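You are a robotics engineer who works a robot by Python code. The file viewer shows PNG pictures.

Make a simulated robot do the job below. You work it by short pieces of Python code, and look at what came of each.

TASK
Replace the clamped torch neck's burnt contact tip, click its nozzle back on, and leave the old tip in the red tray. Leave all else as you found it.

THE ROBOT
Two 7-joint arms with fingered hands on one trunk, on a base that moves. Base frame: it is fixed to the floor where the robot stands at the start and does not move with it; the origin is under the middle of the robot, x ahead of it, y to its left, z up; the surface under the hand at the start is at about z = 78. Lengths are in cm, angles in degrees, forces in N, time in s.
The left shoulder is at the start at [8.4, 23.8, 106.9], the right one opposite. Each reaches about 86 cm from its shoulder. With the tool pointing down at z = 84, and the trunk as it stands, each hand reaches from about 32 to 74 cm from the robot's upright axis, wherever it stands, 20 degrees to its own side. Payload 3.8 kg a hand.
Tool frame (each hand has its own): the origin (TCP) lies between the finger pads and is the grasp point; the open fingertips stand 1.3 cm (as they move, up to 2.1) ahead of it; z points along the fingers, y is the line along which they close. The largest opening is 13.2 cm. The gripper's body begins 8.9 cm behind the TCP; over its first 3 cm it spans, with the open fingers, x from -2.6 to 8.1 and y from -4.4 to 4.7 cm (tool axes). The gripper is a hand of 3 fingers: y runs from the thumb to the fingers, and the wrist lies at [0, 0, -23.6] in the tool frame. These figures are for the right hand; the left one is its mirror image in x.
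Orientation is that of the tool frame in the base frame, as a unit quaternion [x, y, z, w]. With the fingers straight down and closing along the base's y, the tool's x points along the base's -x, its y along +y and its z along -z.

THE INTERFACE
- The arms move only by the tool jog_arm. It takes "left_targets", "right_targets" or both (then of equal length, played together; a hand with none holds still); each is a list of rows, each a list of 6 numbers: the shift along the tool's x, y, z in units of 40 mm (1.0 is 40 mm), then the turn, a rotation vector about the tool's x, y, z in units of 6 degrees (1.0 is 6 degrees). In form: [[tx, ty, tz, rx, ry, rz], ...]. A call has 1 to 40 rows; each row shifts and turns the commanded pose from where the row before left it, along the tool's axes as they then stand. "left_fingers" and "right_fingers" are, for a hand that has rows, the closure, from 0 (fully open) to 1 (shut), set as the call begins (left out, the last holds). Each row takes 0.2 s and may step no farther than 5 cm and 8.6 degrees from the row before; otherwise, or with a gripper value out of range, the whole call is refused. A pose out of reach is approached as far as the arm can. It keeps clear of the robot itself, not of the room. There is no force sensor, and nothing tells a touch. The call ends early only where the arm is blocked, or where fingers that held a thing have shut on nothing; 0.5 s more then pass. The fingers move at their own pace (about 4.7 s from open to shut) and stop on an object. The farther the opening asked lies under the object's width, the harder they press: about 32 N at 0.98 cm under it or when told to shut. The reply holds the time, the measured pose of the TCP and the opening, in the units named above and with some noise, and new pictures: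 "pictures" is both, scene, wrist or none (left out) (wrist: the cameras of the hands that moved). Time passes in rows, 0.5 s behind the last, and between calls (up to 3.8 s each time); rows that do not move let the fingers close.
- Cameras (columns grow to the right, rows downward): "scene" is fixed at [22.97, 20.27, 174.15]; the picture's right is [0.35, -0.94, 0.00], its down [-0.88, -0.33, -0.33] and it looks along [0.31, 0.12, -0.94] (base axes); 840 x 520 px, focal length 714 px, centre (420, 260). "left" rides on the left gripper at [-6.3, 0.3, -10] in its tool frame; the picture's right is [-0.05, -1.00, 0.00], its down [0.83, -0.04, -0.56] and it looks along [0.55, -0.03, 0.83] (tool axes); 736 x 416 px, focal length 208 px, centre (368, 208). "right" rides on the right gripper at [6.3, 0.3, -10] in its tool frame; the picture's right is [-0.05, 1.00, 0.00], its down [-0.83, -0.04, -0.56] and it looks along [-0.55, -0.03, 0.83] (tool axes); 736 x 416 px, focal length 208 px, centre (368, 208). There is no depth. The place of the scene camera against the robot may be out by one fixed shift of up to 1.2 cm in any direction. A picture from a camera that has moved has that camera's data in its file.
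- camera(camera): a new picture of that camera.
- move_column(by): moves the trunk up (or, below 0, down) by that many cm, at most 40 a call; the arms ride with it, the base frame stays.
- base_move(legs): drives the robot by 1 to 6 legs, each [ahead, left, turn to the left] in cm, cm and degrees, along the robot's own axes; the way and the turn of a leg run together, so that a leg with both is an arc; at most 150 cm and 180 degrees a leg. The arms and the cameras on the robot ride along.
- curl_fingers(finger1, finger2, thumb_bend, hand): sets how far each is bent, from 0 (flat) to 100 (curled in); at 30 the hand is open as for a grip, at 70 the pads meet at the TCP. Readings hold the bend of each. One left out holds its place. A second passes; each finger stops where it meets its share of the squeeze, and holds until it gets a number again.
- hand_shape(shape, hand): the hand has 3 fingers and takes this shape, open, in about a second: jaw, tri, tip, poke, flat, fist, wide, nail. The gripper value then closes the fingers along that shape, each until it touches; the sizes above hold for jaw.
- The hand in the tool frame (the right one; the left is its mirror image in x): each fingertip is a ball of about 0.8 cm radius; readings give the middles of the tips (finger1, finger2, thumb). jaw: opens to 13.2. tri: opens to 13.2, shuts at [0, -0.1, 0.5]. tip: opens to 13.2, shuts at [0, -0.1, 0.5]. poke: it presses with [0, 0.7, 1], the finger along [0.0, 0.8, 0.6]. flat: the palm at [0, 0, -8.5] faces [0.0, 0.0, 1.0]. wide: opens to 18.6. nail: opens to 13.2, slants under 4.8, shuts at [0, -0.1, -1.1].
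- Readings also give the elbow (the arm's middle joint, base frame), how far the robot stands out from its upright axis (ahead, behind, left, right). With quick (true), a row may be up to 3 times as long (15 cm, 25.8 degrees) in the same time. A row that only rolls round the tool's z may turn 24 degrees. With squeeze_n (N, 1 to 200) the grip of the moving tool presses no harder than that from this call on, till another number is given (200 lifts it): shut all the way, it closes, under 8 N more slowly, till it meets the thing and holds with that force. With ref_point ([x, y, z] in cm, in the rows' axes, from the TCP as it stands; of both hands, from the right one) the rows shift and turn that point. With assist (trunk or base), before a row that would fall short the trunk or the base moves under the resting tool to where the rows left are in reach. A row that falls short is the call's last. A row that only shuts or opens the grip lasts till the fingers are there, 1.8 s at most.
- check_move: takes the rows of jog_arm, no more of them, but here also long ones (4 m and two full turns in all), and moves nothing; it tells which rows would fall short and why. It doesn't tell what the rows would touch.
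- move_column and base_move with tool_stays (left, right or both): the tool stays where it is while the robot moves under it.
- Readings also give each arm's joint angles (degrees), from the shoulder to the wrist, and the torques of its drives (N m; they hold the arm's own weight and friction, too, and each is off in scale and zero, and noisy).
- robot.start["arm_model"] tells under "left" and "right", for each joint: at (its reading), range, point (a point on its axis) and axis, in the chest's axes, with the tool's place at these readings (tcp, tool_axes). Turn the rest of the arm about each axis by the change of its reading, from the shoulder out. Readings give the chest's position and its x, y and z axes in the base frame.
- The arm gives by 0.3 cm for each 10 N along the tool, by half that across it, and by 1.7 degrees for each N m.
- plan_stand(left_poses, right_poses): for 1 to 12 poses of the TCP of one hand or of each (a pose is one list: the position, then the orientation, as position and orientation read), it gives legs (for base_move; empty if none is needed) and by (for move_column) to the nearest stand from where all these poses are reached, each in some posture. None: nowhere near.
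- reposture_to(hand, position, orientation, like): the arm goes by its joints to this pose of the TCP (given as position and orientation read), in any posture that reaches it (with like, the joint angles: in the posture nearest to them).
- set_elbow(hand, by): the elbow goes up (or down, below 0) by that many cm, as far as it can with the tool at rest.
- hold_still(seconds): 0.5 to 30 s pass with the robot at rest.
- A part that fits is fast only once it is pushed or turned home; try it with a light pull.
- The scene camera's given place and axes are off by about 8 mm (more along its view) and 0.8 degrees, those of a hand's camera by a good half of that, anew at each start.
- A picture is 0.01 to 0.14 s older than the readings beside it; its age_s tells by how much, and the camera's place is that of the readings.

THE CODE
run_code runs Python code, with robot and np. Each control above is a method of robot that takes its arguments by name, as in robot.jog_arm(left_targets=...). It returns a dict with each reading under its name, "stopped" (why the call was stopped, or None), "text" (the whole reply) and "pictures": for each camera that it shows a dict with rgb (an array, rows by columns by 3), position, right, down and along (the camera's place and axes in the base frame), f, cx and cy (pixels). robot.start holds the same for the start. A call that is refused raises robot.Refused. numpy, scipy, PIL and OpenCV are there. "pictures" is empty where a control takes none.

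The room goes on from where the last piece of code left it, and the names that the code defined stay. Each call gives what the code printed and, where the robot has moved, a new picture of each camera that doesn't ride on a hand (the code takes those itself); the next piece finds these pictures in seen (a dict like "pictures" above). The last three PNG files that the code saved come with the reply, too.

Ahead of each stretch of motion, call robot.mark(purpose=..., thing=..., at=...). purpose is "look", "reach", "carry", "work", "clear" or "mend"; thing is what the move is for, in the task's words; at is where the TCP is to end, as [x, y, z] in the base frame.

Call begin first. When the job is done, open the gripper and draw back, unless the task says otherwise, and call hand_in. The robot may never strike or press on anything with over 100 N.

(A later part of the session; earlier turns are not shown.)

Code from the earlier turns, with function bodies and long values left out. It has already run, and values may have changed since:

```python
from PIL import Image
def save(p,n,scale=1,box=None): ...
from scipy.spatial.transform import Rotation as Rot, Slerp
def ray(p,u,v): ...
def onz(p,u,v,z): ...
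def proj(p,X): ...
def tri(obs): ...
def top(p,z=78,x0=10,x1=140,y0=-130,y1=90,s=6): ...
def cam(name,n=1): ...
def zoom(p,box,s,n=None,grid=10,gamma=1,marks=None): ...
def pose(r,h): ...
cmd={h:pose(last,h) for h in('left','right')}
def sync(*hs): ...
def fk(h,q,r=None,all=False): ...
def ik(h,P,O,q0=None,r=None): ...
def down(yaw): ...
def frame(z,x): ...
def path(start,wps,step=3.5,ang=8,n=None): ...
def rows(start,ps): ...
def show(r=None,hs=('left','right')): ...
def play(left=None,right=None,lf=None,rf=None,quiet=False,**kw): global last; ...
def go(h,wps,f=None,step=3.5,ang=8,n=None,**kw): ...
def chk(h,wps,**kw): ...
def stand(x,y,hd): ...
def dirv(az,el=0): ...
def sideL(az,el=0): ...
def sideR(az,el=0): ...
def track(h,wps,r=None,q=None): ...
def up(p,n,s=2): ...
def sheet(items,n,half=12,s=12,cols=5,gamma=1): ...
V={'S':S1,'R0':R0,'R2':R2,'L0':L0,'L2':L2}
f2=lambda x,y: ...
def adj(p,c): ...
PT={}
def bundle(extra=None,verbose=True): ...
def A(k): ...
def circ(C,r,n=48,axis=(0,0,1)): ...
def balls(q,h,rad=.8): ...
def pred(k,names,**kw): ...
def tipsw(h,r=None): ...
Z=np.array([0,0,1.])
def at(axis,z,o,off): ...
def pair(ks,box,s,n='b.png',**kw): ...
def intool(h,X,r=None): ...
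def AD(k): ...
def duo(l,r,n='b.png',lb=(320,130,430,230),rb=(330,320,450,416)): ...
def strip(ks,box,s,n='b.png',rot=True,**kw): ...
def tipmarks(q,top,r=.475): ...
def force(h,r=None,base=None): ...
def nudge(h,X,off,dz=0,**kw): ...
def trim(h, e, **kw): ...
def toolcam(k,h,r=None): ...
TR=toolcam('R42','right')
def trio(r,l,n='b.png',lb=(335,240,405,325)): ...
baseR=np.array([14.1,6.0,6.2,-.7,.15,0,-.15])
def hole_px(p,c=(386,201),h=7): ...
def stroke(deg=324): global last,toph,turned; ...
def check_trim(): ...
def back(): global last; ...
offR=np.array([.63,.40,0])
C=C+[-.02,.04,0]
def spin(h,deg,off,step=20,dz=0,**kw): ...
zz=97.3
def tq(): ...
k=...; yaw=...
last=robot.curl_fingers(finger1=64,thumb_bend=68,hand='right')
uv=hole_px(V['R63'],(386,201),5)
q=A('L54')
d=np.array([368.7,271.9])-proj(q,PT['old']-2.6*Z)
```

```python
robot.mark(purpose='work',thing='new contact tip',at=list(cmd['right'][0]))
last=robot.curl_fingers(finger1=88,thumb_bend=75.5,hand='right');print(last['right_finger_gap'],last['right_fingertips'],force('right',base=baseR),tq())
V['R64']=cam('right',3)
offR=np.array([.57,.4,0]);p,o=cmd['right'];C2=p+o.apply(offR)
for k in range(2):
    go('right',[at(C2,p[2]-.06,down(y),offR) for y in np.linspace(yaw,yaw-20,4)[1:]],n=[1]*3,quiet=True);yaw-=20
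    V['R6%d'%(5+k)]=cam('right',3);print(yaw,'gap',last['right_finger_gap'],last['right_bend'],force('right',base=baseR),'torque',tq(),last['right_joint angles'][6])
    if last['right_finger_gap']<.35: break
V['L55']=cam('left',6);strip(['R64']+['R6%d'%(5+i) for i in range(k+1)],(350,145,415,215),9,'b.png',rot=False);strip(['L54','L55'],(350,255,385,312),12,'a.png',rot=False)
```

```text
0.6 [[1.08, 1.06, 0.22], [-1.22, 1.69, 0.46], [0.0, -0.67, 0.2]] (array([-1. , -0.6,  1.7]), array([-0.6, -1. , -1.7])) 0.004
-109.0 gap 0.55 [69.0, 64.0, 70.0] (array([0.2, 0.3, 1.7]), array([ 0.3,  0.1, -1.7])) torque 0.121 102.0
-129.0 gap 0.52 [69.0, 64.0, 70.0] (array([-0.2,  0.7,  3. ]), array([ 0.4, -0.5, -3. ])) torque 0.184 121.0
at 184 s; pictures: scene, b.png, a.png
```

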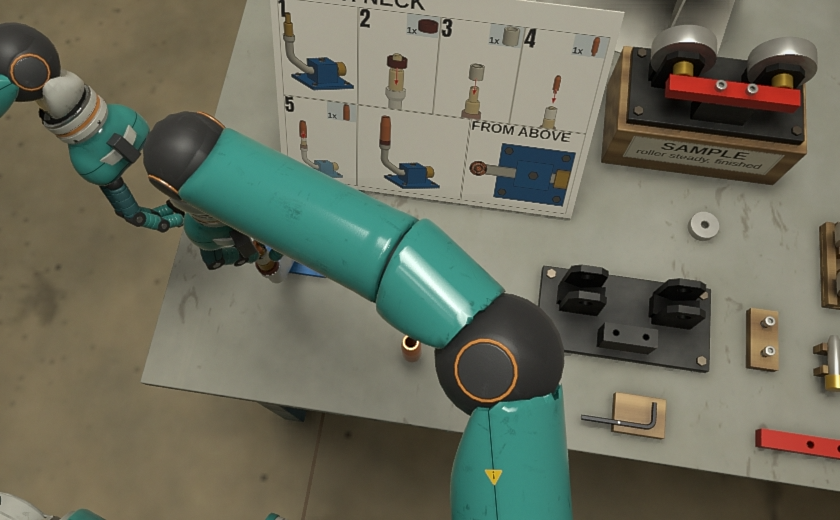

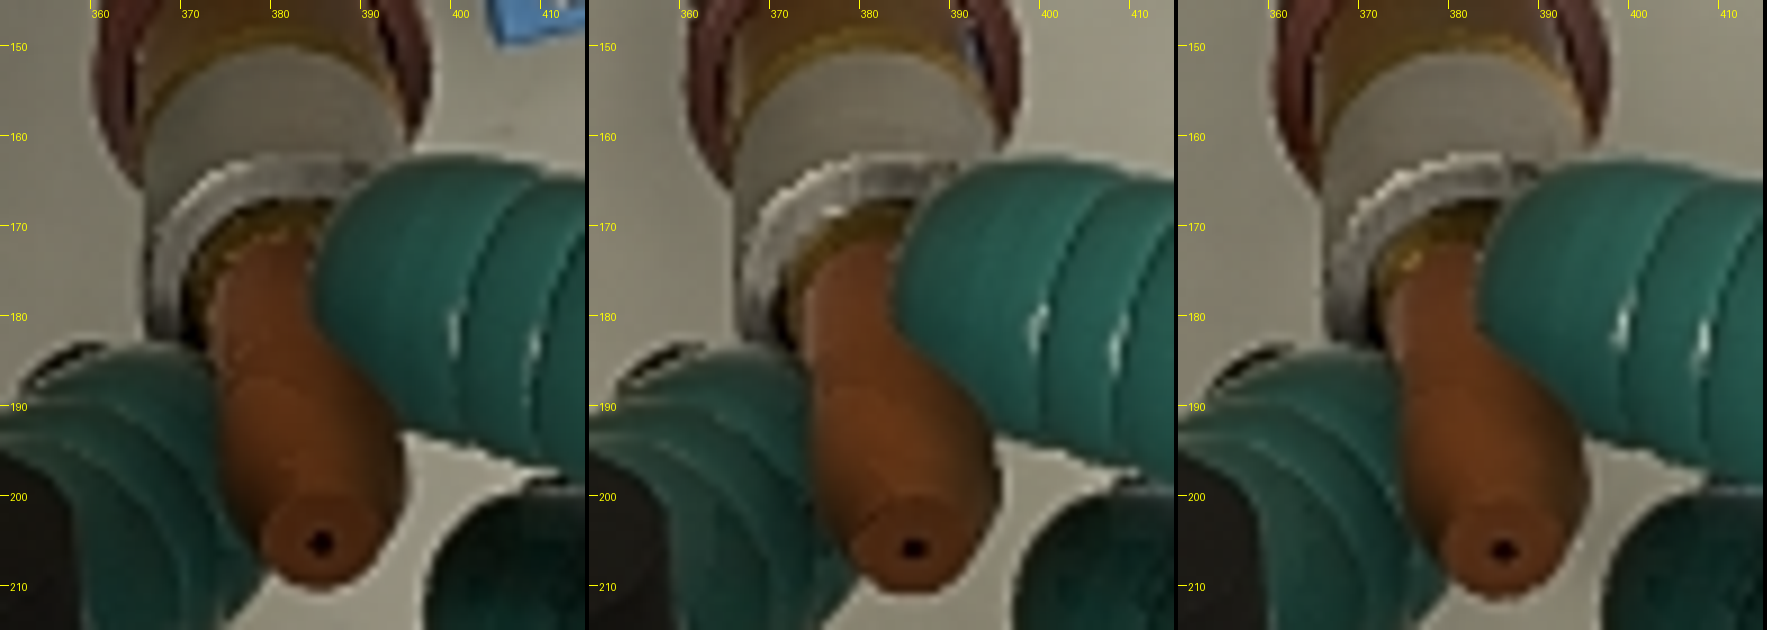

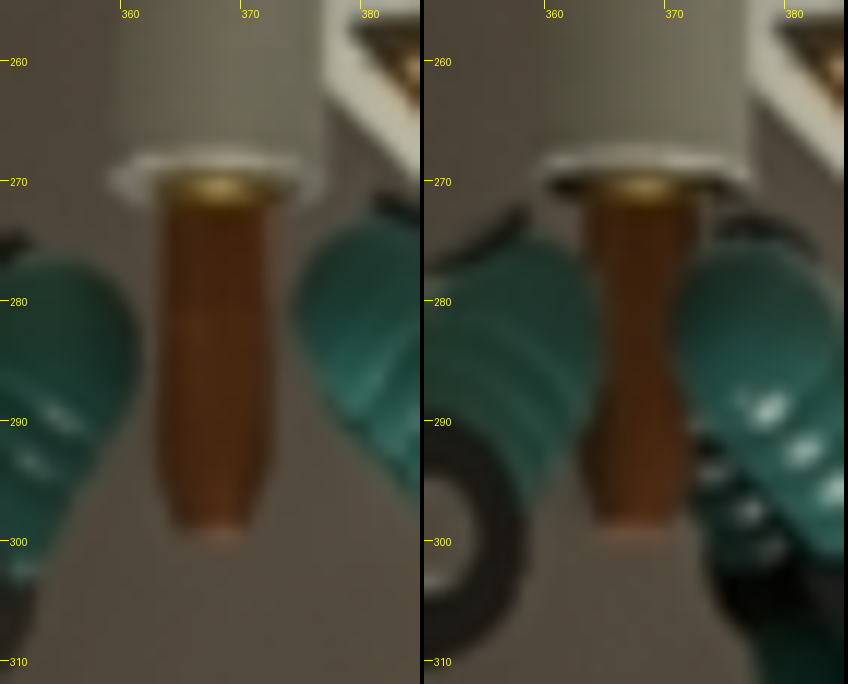

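```python
V['S4']=V['S3']
sheet([('S',V['S3'],(411,342)),('R13',V['R13'],f2(430,518))],'a.png',half=20,s=12,cols=2)
NT,res=tri([(A('S3'),411,342),(AD('R13'),*f2(430,518))]);print(NT,res)
offN=np.array([0,.35,0])
robot.mark(purpose='clear',thing='new contact tip',at=[43.1,48,101.5])
p,o=cmd['right']
go('right',[(p,o)],f=.66,n=[1],quiet=True)
g=at(NT,86.8,down(-10),offN)
robot.mark(purpose='reach',thing='nozzle',at=list(g[0]-4.4*Z))
go('right',[(p+4*Z,down(-121)),([42.6,41,101],down(-88)),([41.8,31,93],down(-42)),g],n=[2,4,6,4])
V['R67']=cam('right',4);V['L56']=cam('left',6)
q=A('R67');zoom(V['R67'],(310,110,450,230),8,'b.png',gamma=.7,marks=np.vstack([proj(q,circ(NT,1.0)),proj(q,circ(NT-2.4*Z,1.25)),proj(q,circ(NT-7*Z,1.25))]))
```

```text
[41.7   29.073 85.044] [array([-0.195, -0.033]), array([ 0.201, -0.252])]
t 188.6 stopped None chest [4.2, 29.95, 107.31] base [0.04, 29.8, 0.4]
right [41.84 28.86 86.65] err [ 0.201  0.132 -0.15 ] rot err [ 0.447 -0.154 -0.212] gap 4.5 bend [57.0, 56.0, 56.0]
   tips [[1.25, 2.97, 0.51], [-1.28, 3.12, 0.61], [0.02, -3.08, 0.37]] 
   q [120.9, 45.4, -81.4, 111.7, 97.5, -82.8, 12.3] tau [13.09, 3.6, 7.09, -0.73, 0.13, 0.03, -0.17] elbow [39.99, -0.97, 113.73]
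at 189 s; pictures: scene, a.png, b.png
```

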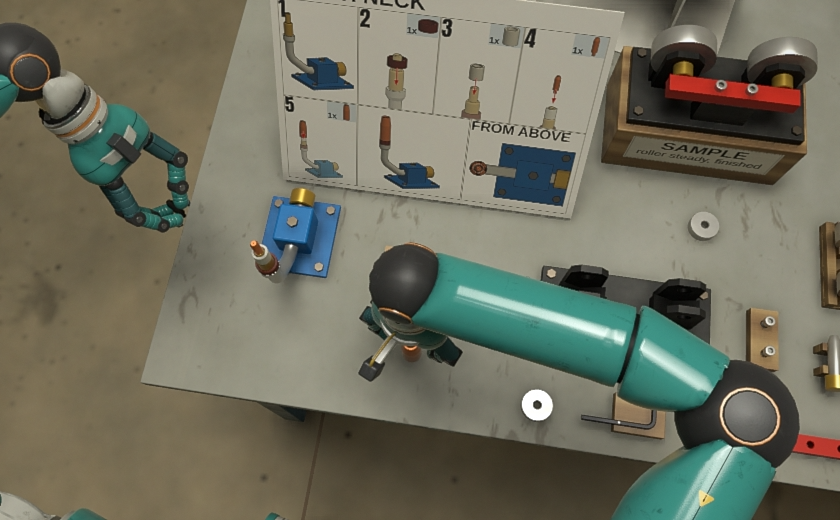

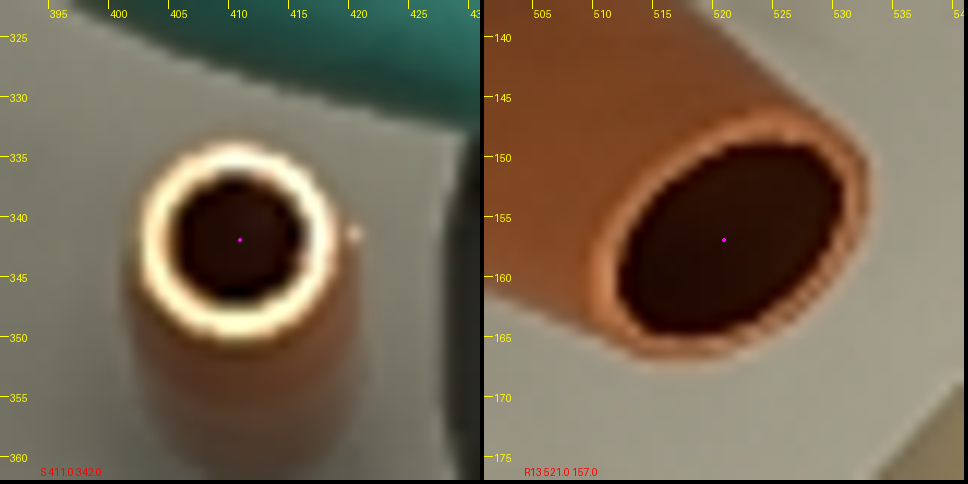

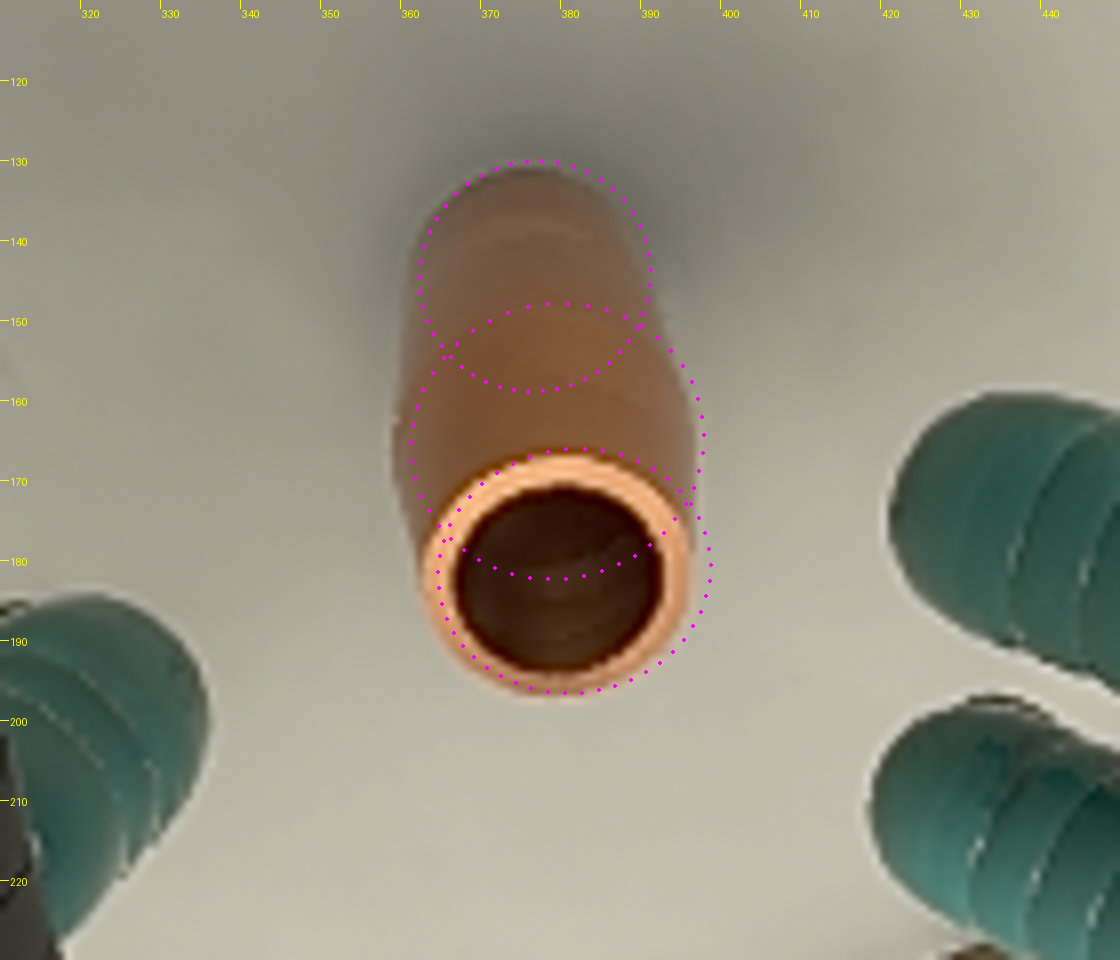

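```python
X=onz(TR,379.6,182.2,1.68);print(X);p,o=cmd['right']
g=(p+o.apply([X[0],X[1]-.28,4.5]),o)
robot.mark(purpose='reach',thing='nozzle',at=list(g[0]))
go('right',[g],f=.73,n=[4],quiet=True);V['R68']=cam('right',3)
go('right',[g],f=1,n=[2]);V['R69']=cam('right',3)
strip(['R68','R69'],(330,130,440,260),7,rot=False,gamma=.7)
```

```text
[0.175 0.188 1.68 ]
t 191.7 stopped None chest [4.12, 29.99, 107.44] base [0.04, 29.8, 0.4]
right [41.38 28.71 82.21] err [-0.071  0.041 -0.09 ] rot err [ 0.332 -0.144 -0.441] gap 1.71 bend [66.0, 63.0, 66.0]
   tips [[1.15, 1.59, 0.51], [-1.18, 2.01, 0.52], [-0.01, -1.38, 0.26]] 
   q [117.1, 43.9, -85.1, 112.4, 92.1, -79.0, 13.9] tau [13.74, 3.26, 6.97, -0.37, 0.24, -0.09, -0.09] elbow [40.18, -0.77, 111.18]
at 192 s; pictures: scene, b.png
```

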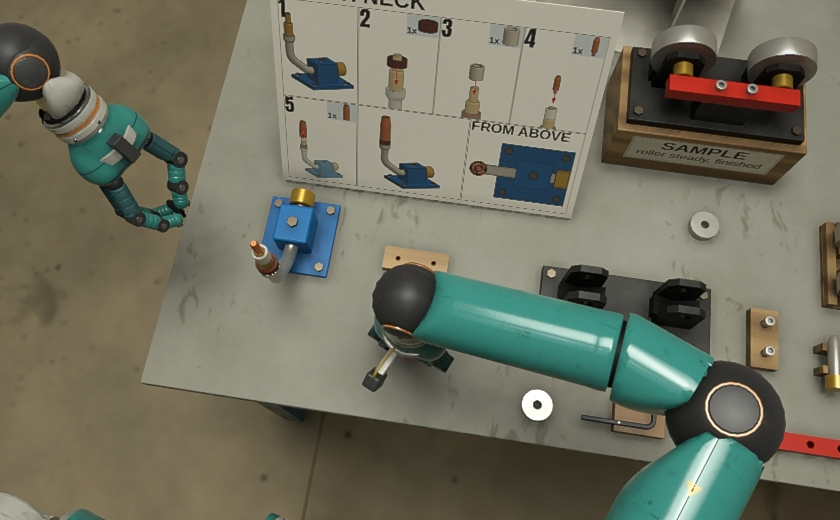

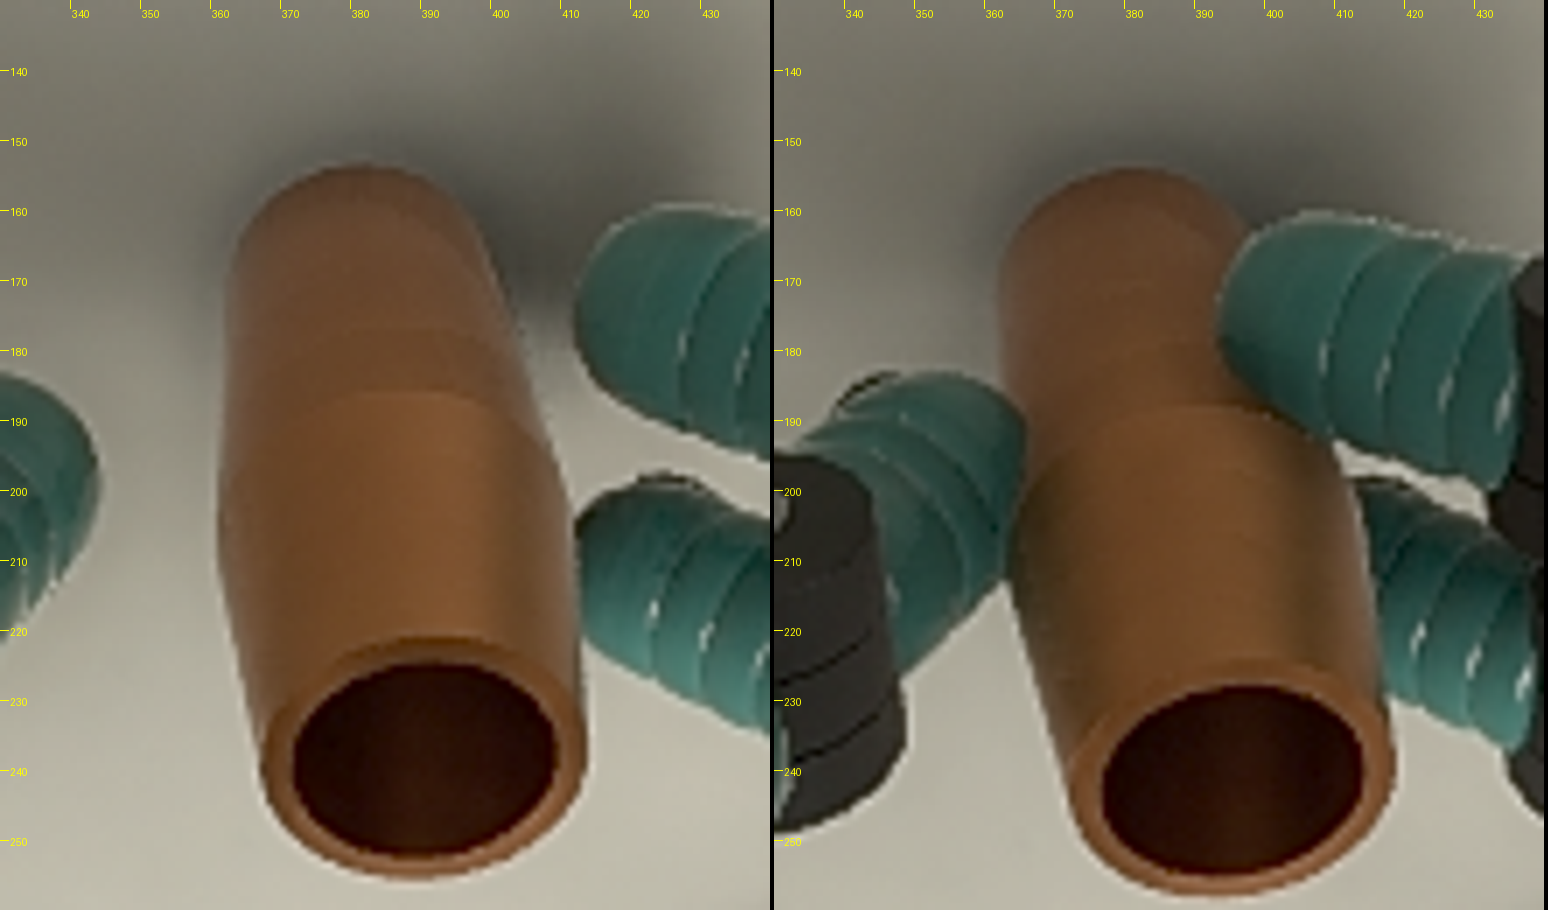

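```python
p,o=cmd['right'];g=at(C,103.5,o,[-.15,.4,0])
robot.mark(purpose='carry',thing='nozzle',at=list(g[0]-7.5*Z))
go('right',[(p+2*Z,o),([41.8,31,97],o),([42.4,37,104.5],o),(g[0]+[0,-2,1.2],o),g],n=[2,4,3,3,2])
V['R70']=cam('right',4);V['L57']=cam('left',6)
def both(r,l,mr=None,ml=None,n='b.png'):
    ims=[zoom(V[r],(335,115,435,265),7,gamma=.7,marks=mr),zoom(V[l],(320,225,420,375),7,gamma=.7,marks=ml)]
    out=Image.new('RGB',(sum(i.width+4 for i in ims),max(i.height for i in ims)));x=0
    for i in ims: out.paste(i,(x,0));x+=i.width+4
    out.save(n)
both('R70','L57')
```

```text
t 195.2 stopped None chest [4.17, 29.96, 107.41] base [0.04, 29.79, 0.4]
right [ 42.84  47.83 103.45] err [ 0.022 -0.063 -0.05 ] rot err [ 0.332 -0.144 -0.441] gap 1.68 bend [66.0, 63.0, 66.0]
   tips [[1.26, 1.46, 0.37], [-1.18, 2.01, 0.52], [0.03, -1.33, 0.39]] 
   q [143.3, 13.2, -74.5, 61.2, 111.7, -98.2, 1.8] tau [13.95, 7.04, 6.29, -2.28, 0.12, 0.05, -0.09] elbow [35.76, 19.31, 121.69]
at 195 s; pictures: scene, b.png
```

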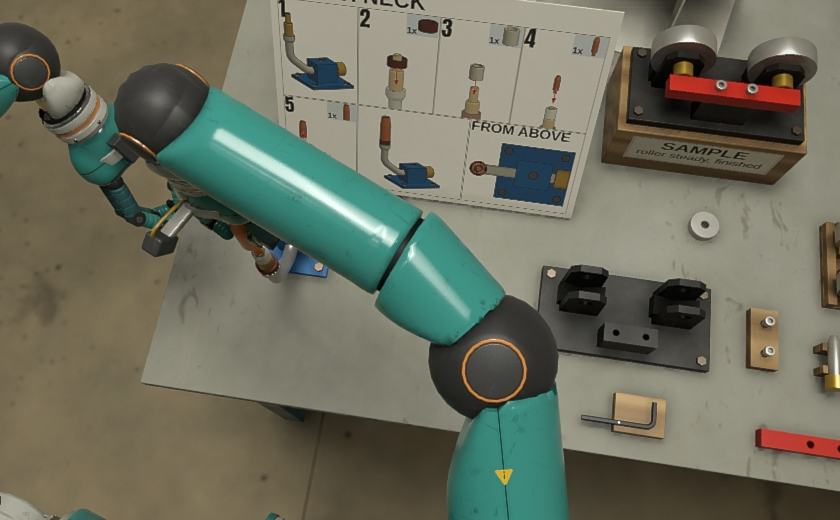

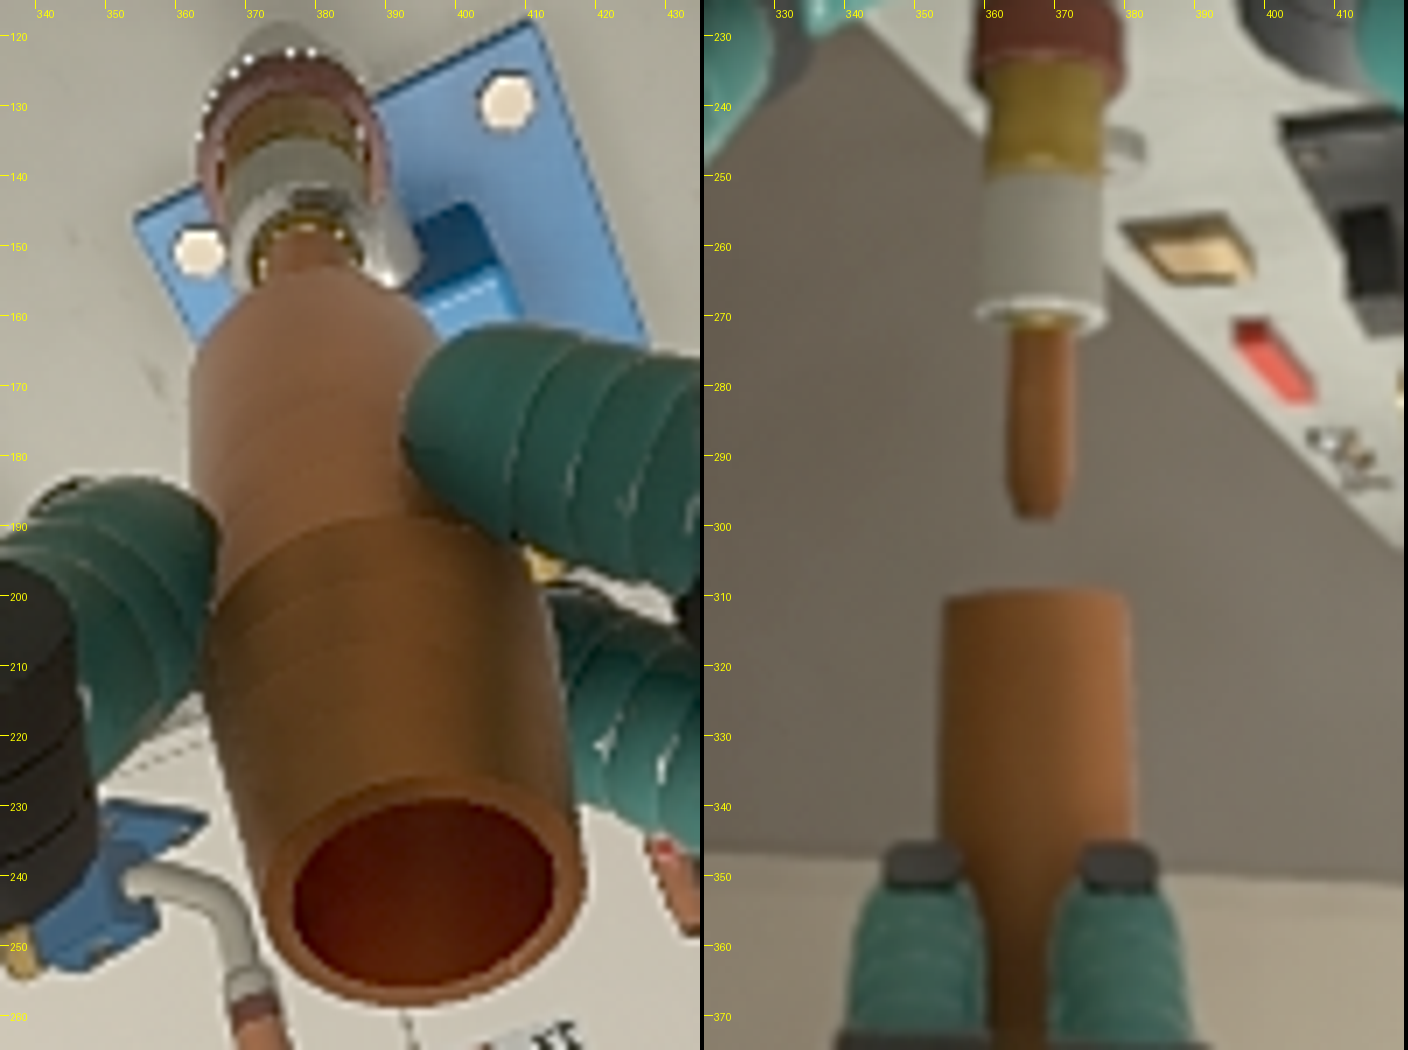

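```python
zt=-3.0
nt=onz(TR,395.4,243.8,zt);nb=onz(TR,381.3,172.6,zt+7);nk=onz(TR,378.7,152.5,7.55);nr=onz(TR,376.7,139,11.65);print(nt,nb,nk,nr)
a=(nb-nt)/np.linalg.norm(nb-nt);print(np.degrees(a[:2]))
mr=np.vstack([proj(TR,circ(nt,1.0,axis=a)),proj(TR,circ(nt,.8,axis=a)),proj(TR,circ(nt+2.4*a,1.28,axis=a)),proj(TR,circ(nb,1.28,axis=a)),proj(TR,circ(nk,.62,24)),proj(TR,circ(nr,1.33))])
zoom(V['R70'],(350,115,425,265),10,'b.png',gamma=.7,marks=mr)
```

```text
[-0.331  0.61  -3.   ] [-0.276  0.406  4.   ] [-0.076  0.388  7.55 ] [-0.121  0.37  11.65 ]
[ 0.452 -1.669]
at 195 s; pictures: b.png
```

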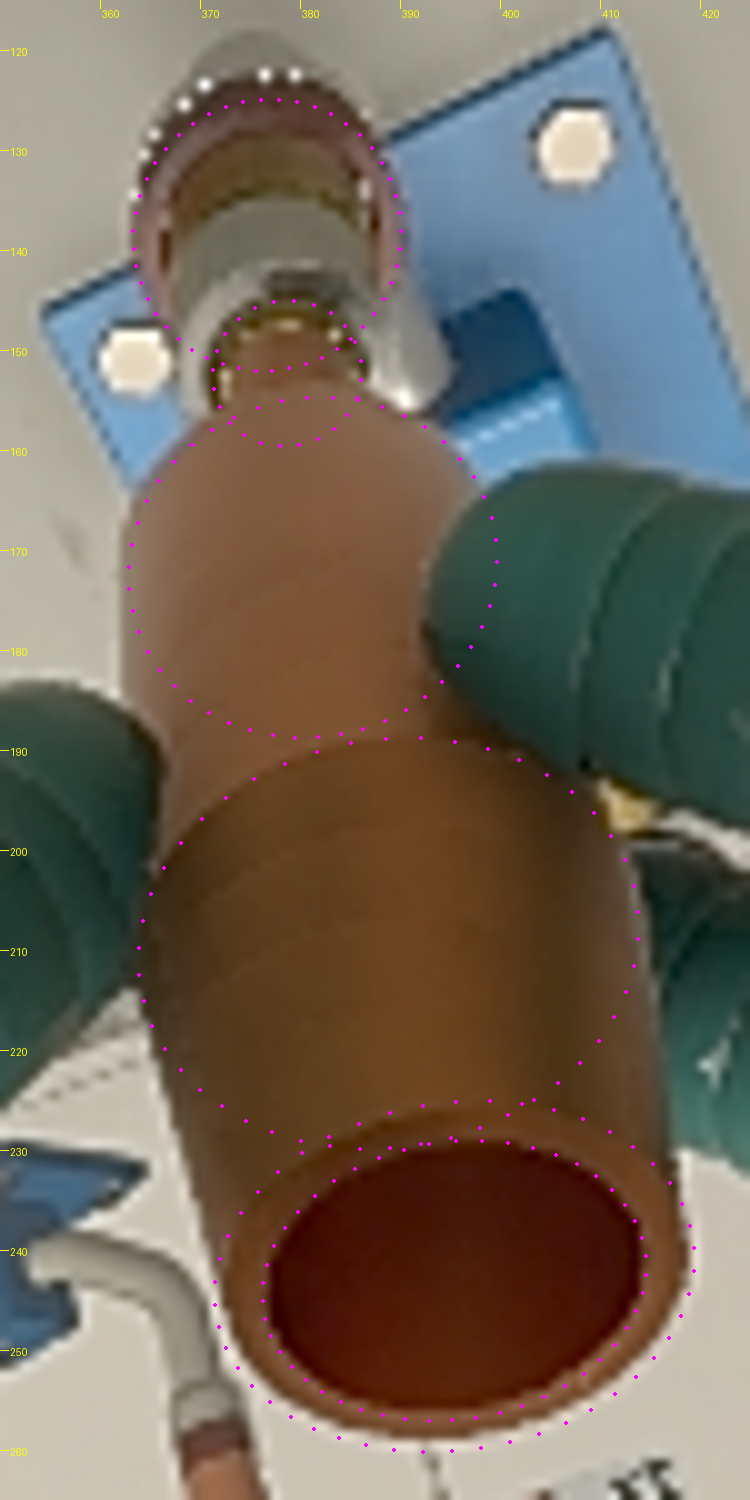

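```python
p,o=cmd['right'];nb=np.array([-.15,.39,3.95]);B=p+o.apply(nb)
a=np.r_[np.radians([1.3,-1.45]),1];dR=Rot.from_rotvec(np.cross(a/np.linalg.norm(a),[0,0,1]));o2=o*dR
print('nozzle axis after',o2.apply(a))
go('right',[(B-3.1*Z-o2.apply(nb),o2)],n=[4]);baseR=np.array(last['right_joint torques'])
V['R71']=cam('right',4);V['L58']=cam('left',6)
def both2(r,l,n='b.png'):
    ims=[zoom(V[r],(345,118,415,203),11,gamma=.7),zoom(V[l],(335,228,405,313),11,gamma=.8)]
    out=Image.new('RGB',(sum(i.width+4 for i in ims),max(i.height for i in ims)));x=0
    for i in ims: out.paste(i,(x,0));x+=i.width+4
    out.save(n)
both2('R71','L58')
```

```text
nozzle axis after [-0.    -0.    -1.001]
t 196.3 stopped None chest [4.18, 29.98, 107.41] base [0.04, 29.8, 0.4]
right [ 42.85  48.   100.17] err [ 0.137  0.19  -0.214] rot err [-0.196 -0.163 -0.331] gap 1.68 bend [66.0, 63.0, 66.0]
   tips [[1.26, 1.46, 0.37], [-1.18, 2.01, 0.52], [0.03, -1.33, 0.39]] 
   q [140.1, 14.4, -75.5, 67.4, 108.6, -94.0, 4.9] tau [14.06, 6.85, 6.43, -1.99, 0.12, 0.01, -0.12] elbow [36.72, 18.41, 120.04]
at 196 s; pictures: scene, b.png
```

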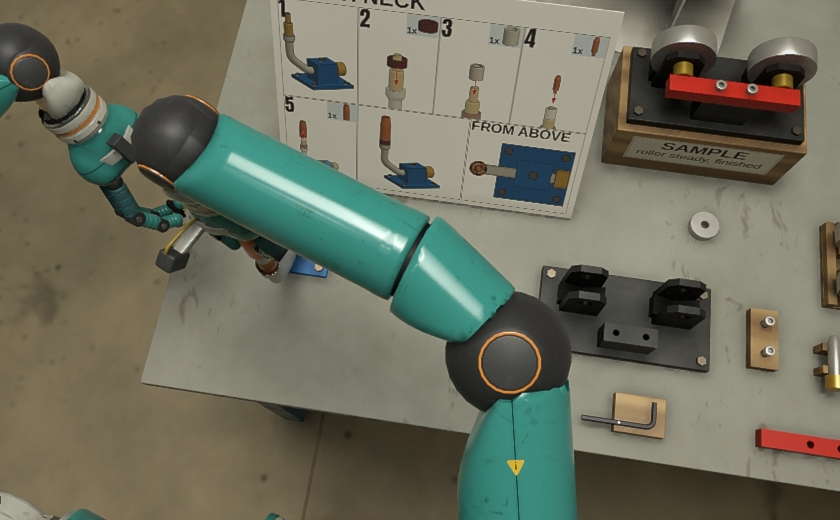

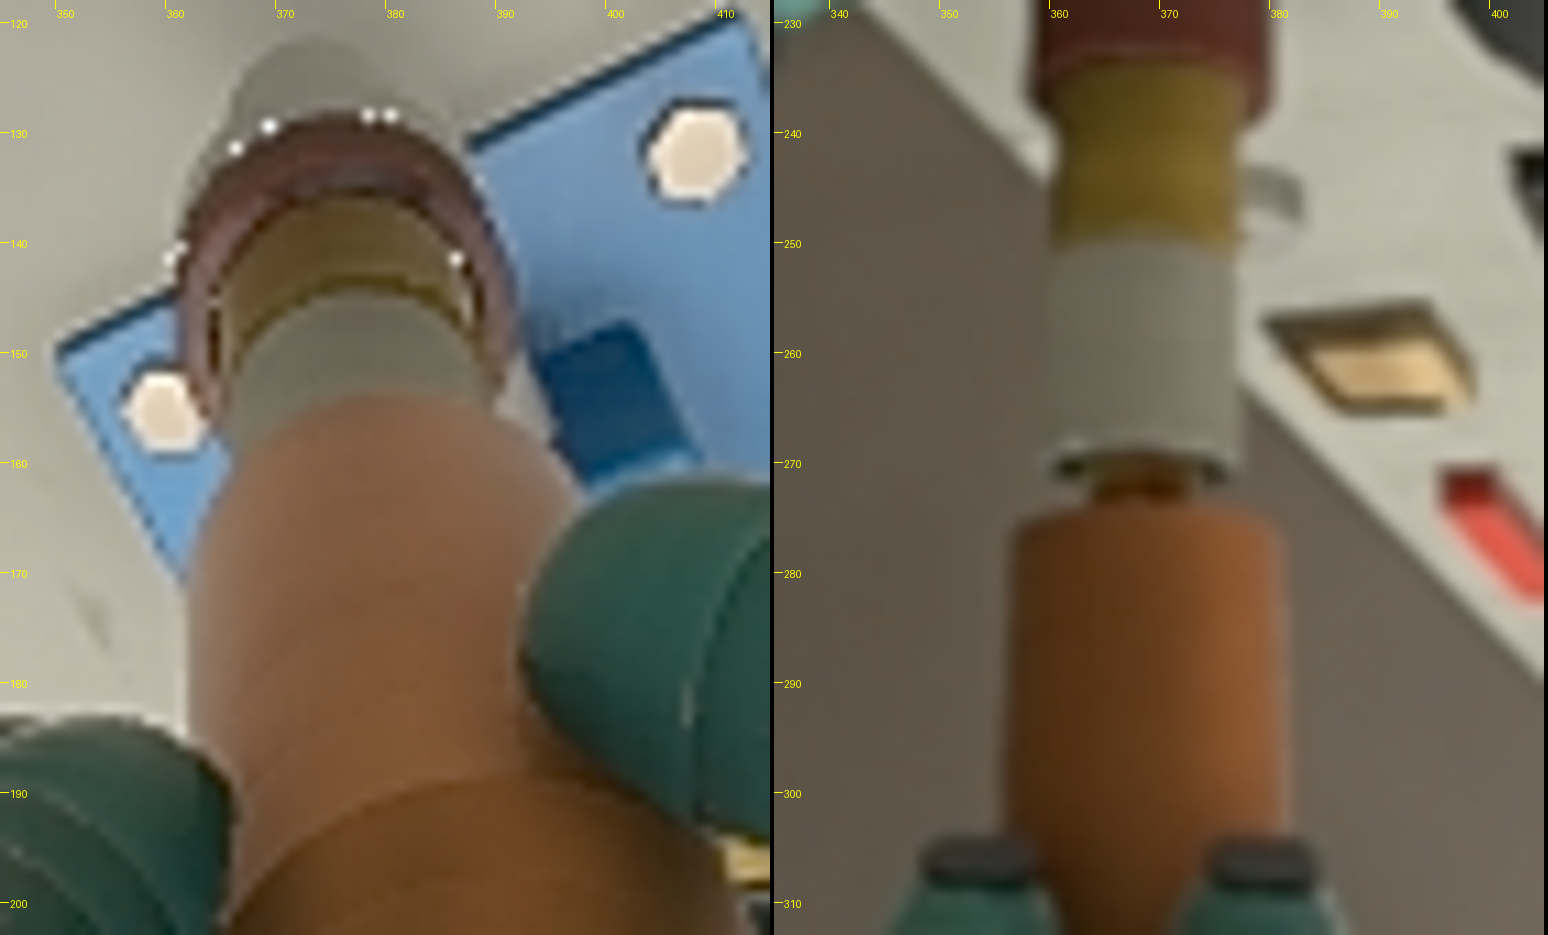

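```python
p,o=cmd['right'];p=p-.06*dirv(-10)
robot.mark(purpose='work',thing='nozzle',at=list(p-4.8*Z))
for dz in(1.0,3.0,4.1):
    go('right',[(p-dz*Z,o)],step=.45,quiet=True);F=force('right',base=baseR)[0];print(dz,pose(last,'right')[0],F)
    if F[2]<-5 or np.linalg.norm(F[:2])>5: break
V['R72']=cam('right',4);V['L59']=cam('left',6);both2('R72','L59')
```

```text
1.0 [42.87 47.9  99.25] [-0.2  0.2 -0.8]
3.0 [42.85 47.92 97.45] [-0.4 -0.3 -0.3]
4.1 [42.74 47.86 96.55] [ 0.3  0.4 -4.3]
at 200 s; pictures: scene, b.png
```

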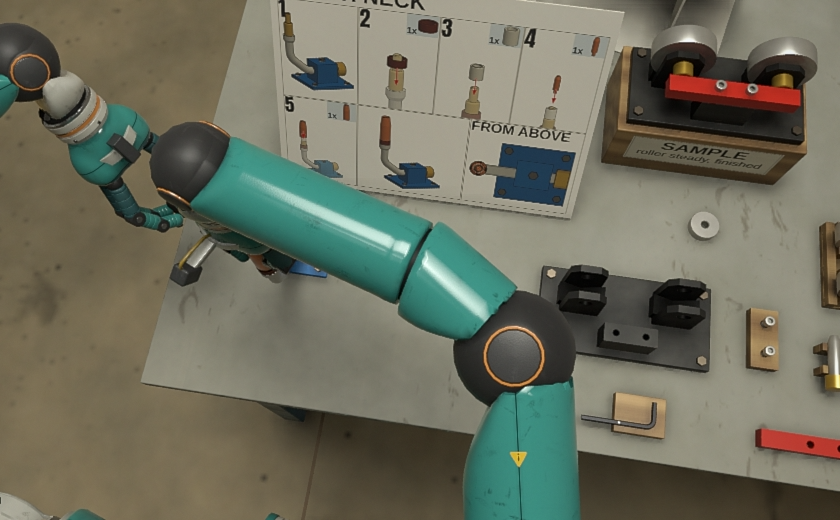

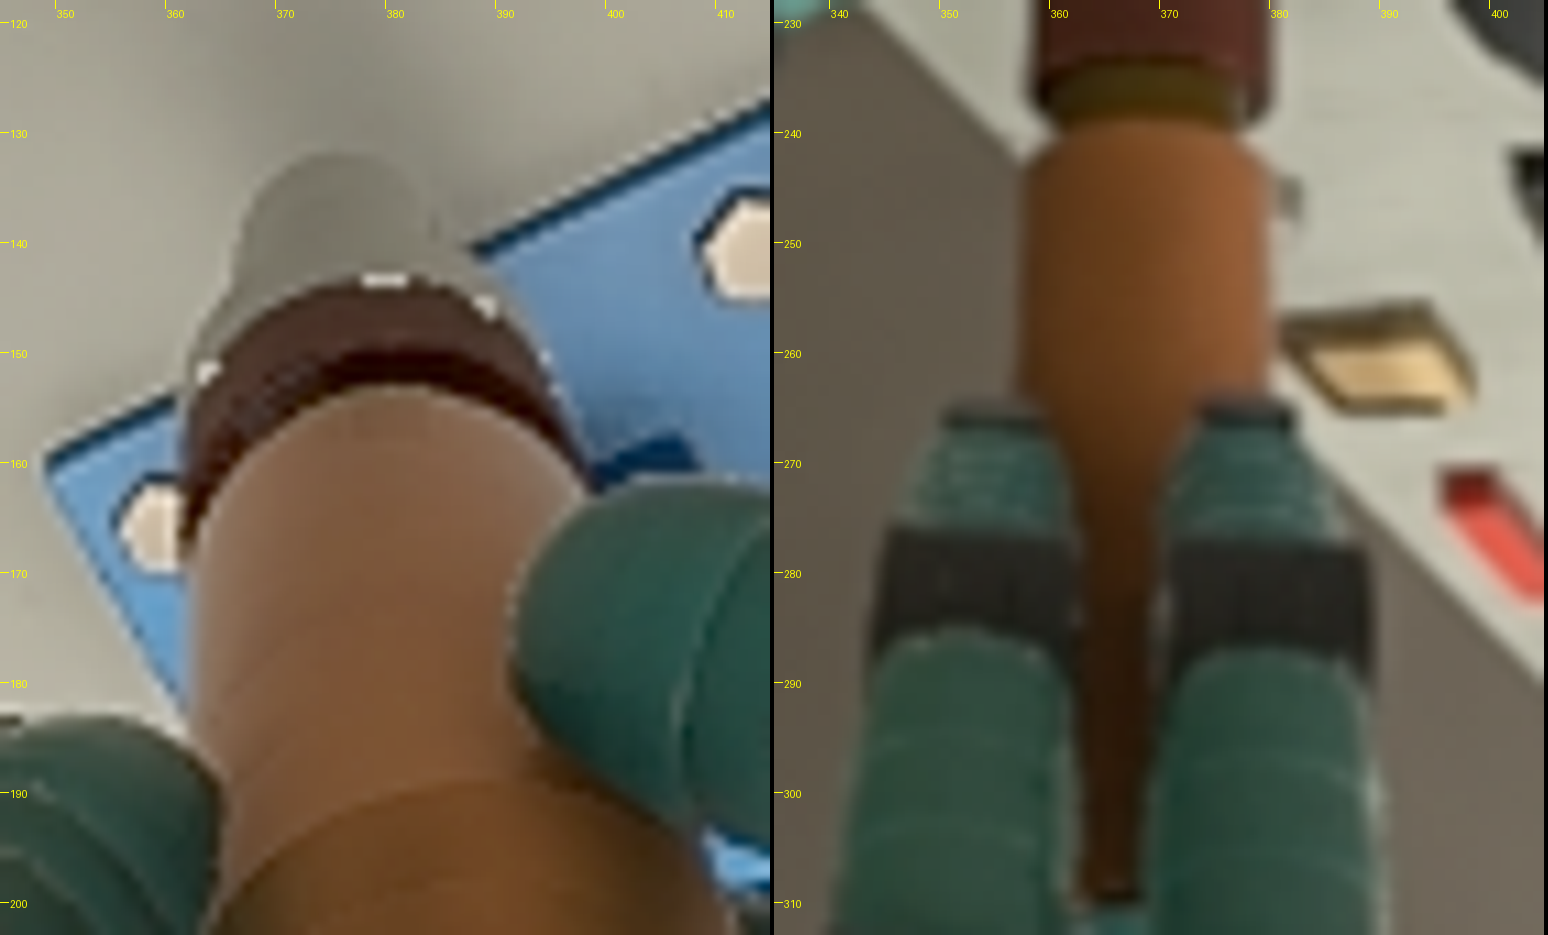

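```python
for dz in(4.7,5.2):
    go('right',[(p-dz*Z,o)],step=.3,quiet=True);F=force('right',base=baseR)[0];print(dz,pose(last,'right')[0],F)
    if F[2]<-28 or np.linalg.norm(F[:2])>8: break
V['R73']=cam('right',4);V['L60']=cam('left',6);both('R73','L60')
```

```text
4.7 [42.74 47.97 96.23] [-0.3 -0.2 -9.7]
5.2 [42.84 47.87 95.7 ] [  0.    1.1 -11.7]
at 201 s; pictures: scene, b.png
```

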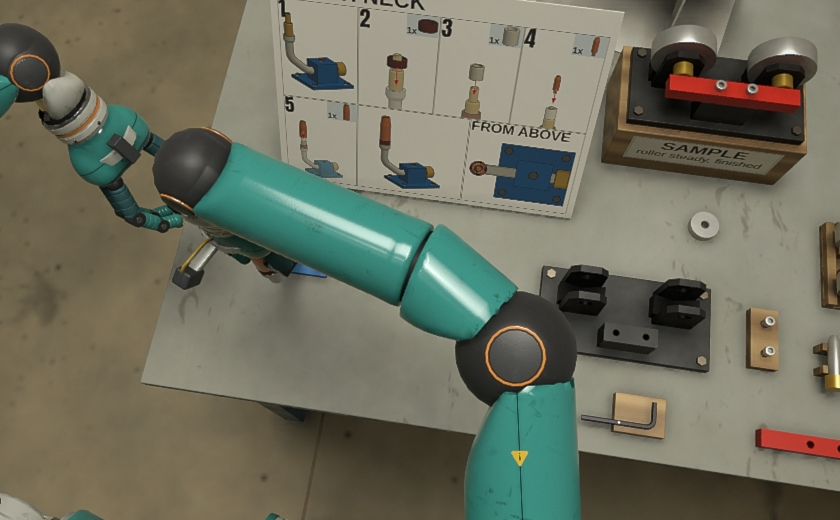

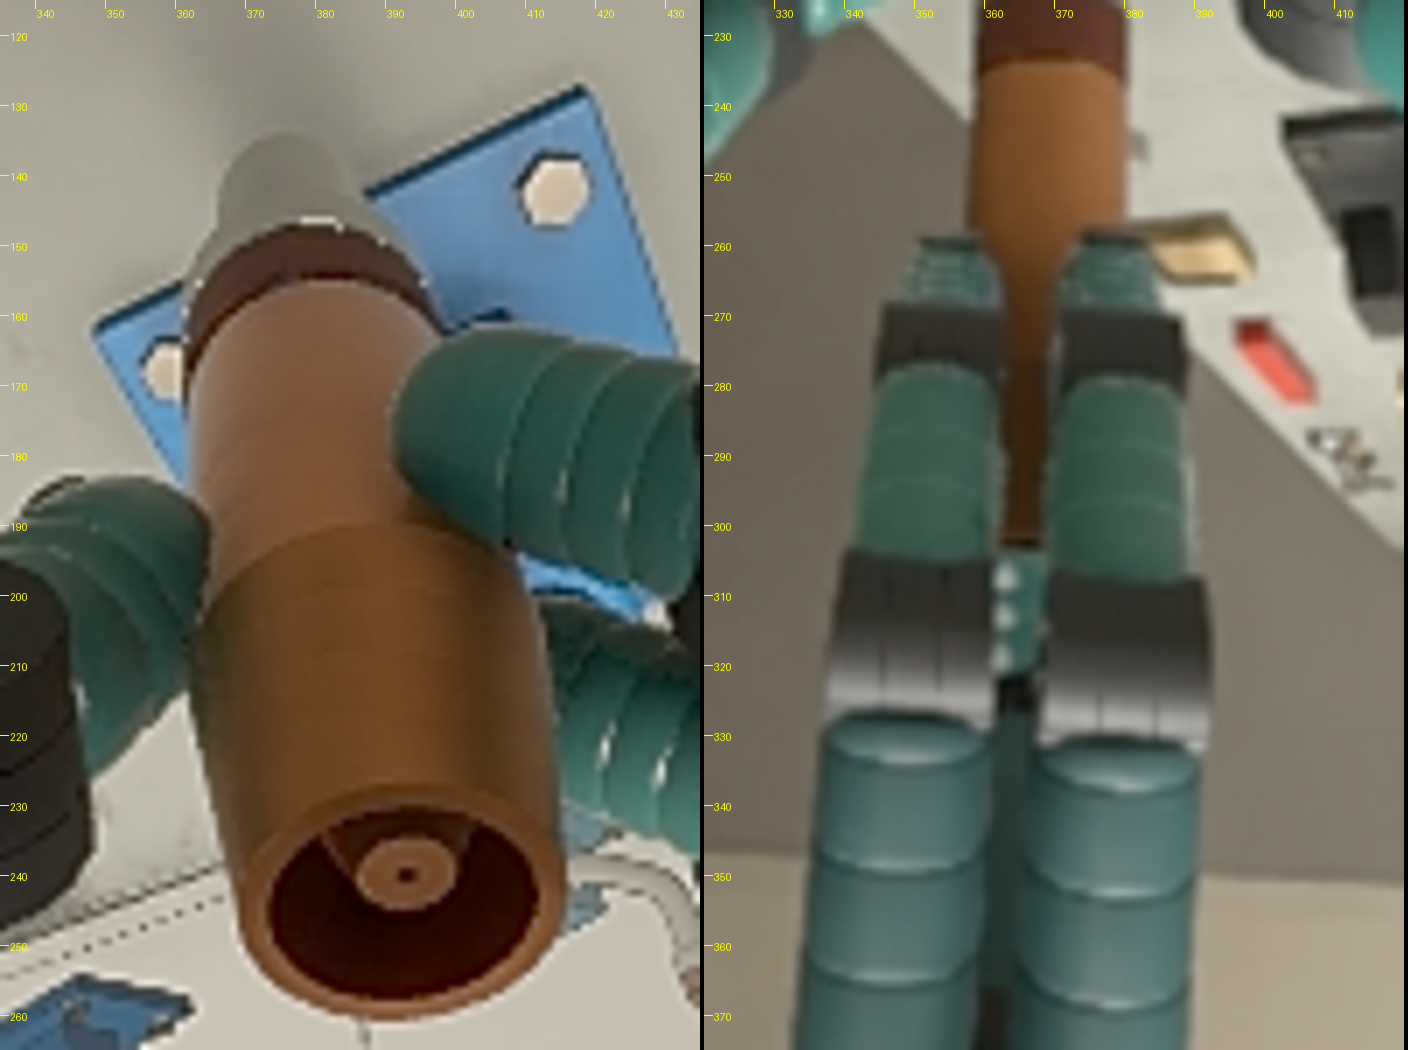

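```python
dz=5.7
go('right',[(p-dz*Z,o)],step=.25,quiet=True);F=force('right',base=baseR)[0];print(dz,pose(last,'right')[0],F)
V['R74']=cam('right',4);V['L61']=cam('left',6);strip(['R6','R73','R74'],(355,135,425,265),8,rot=False,gamma=.55);strip(['L60','L61'],(350,225,390,310),11,'a.png',rot=False,gamma=.7)
```

```text
5.7 [42.75 47.88 95.6 ] [  1.5   1.8 -18.8]
at 202 s; pictures: scene, b.png, a.png
```

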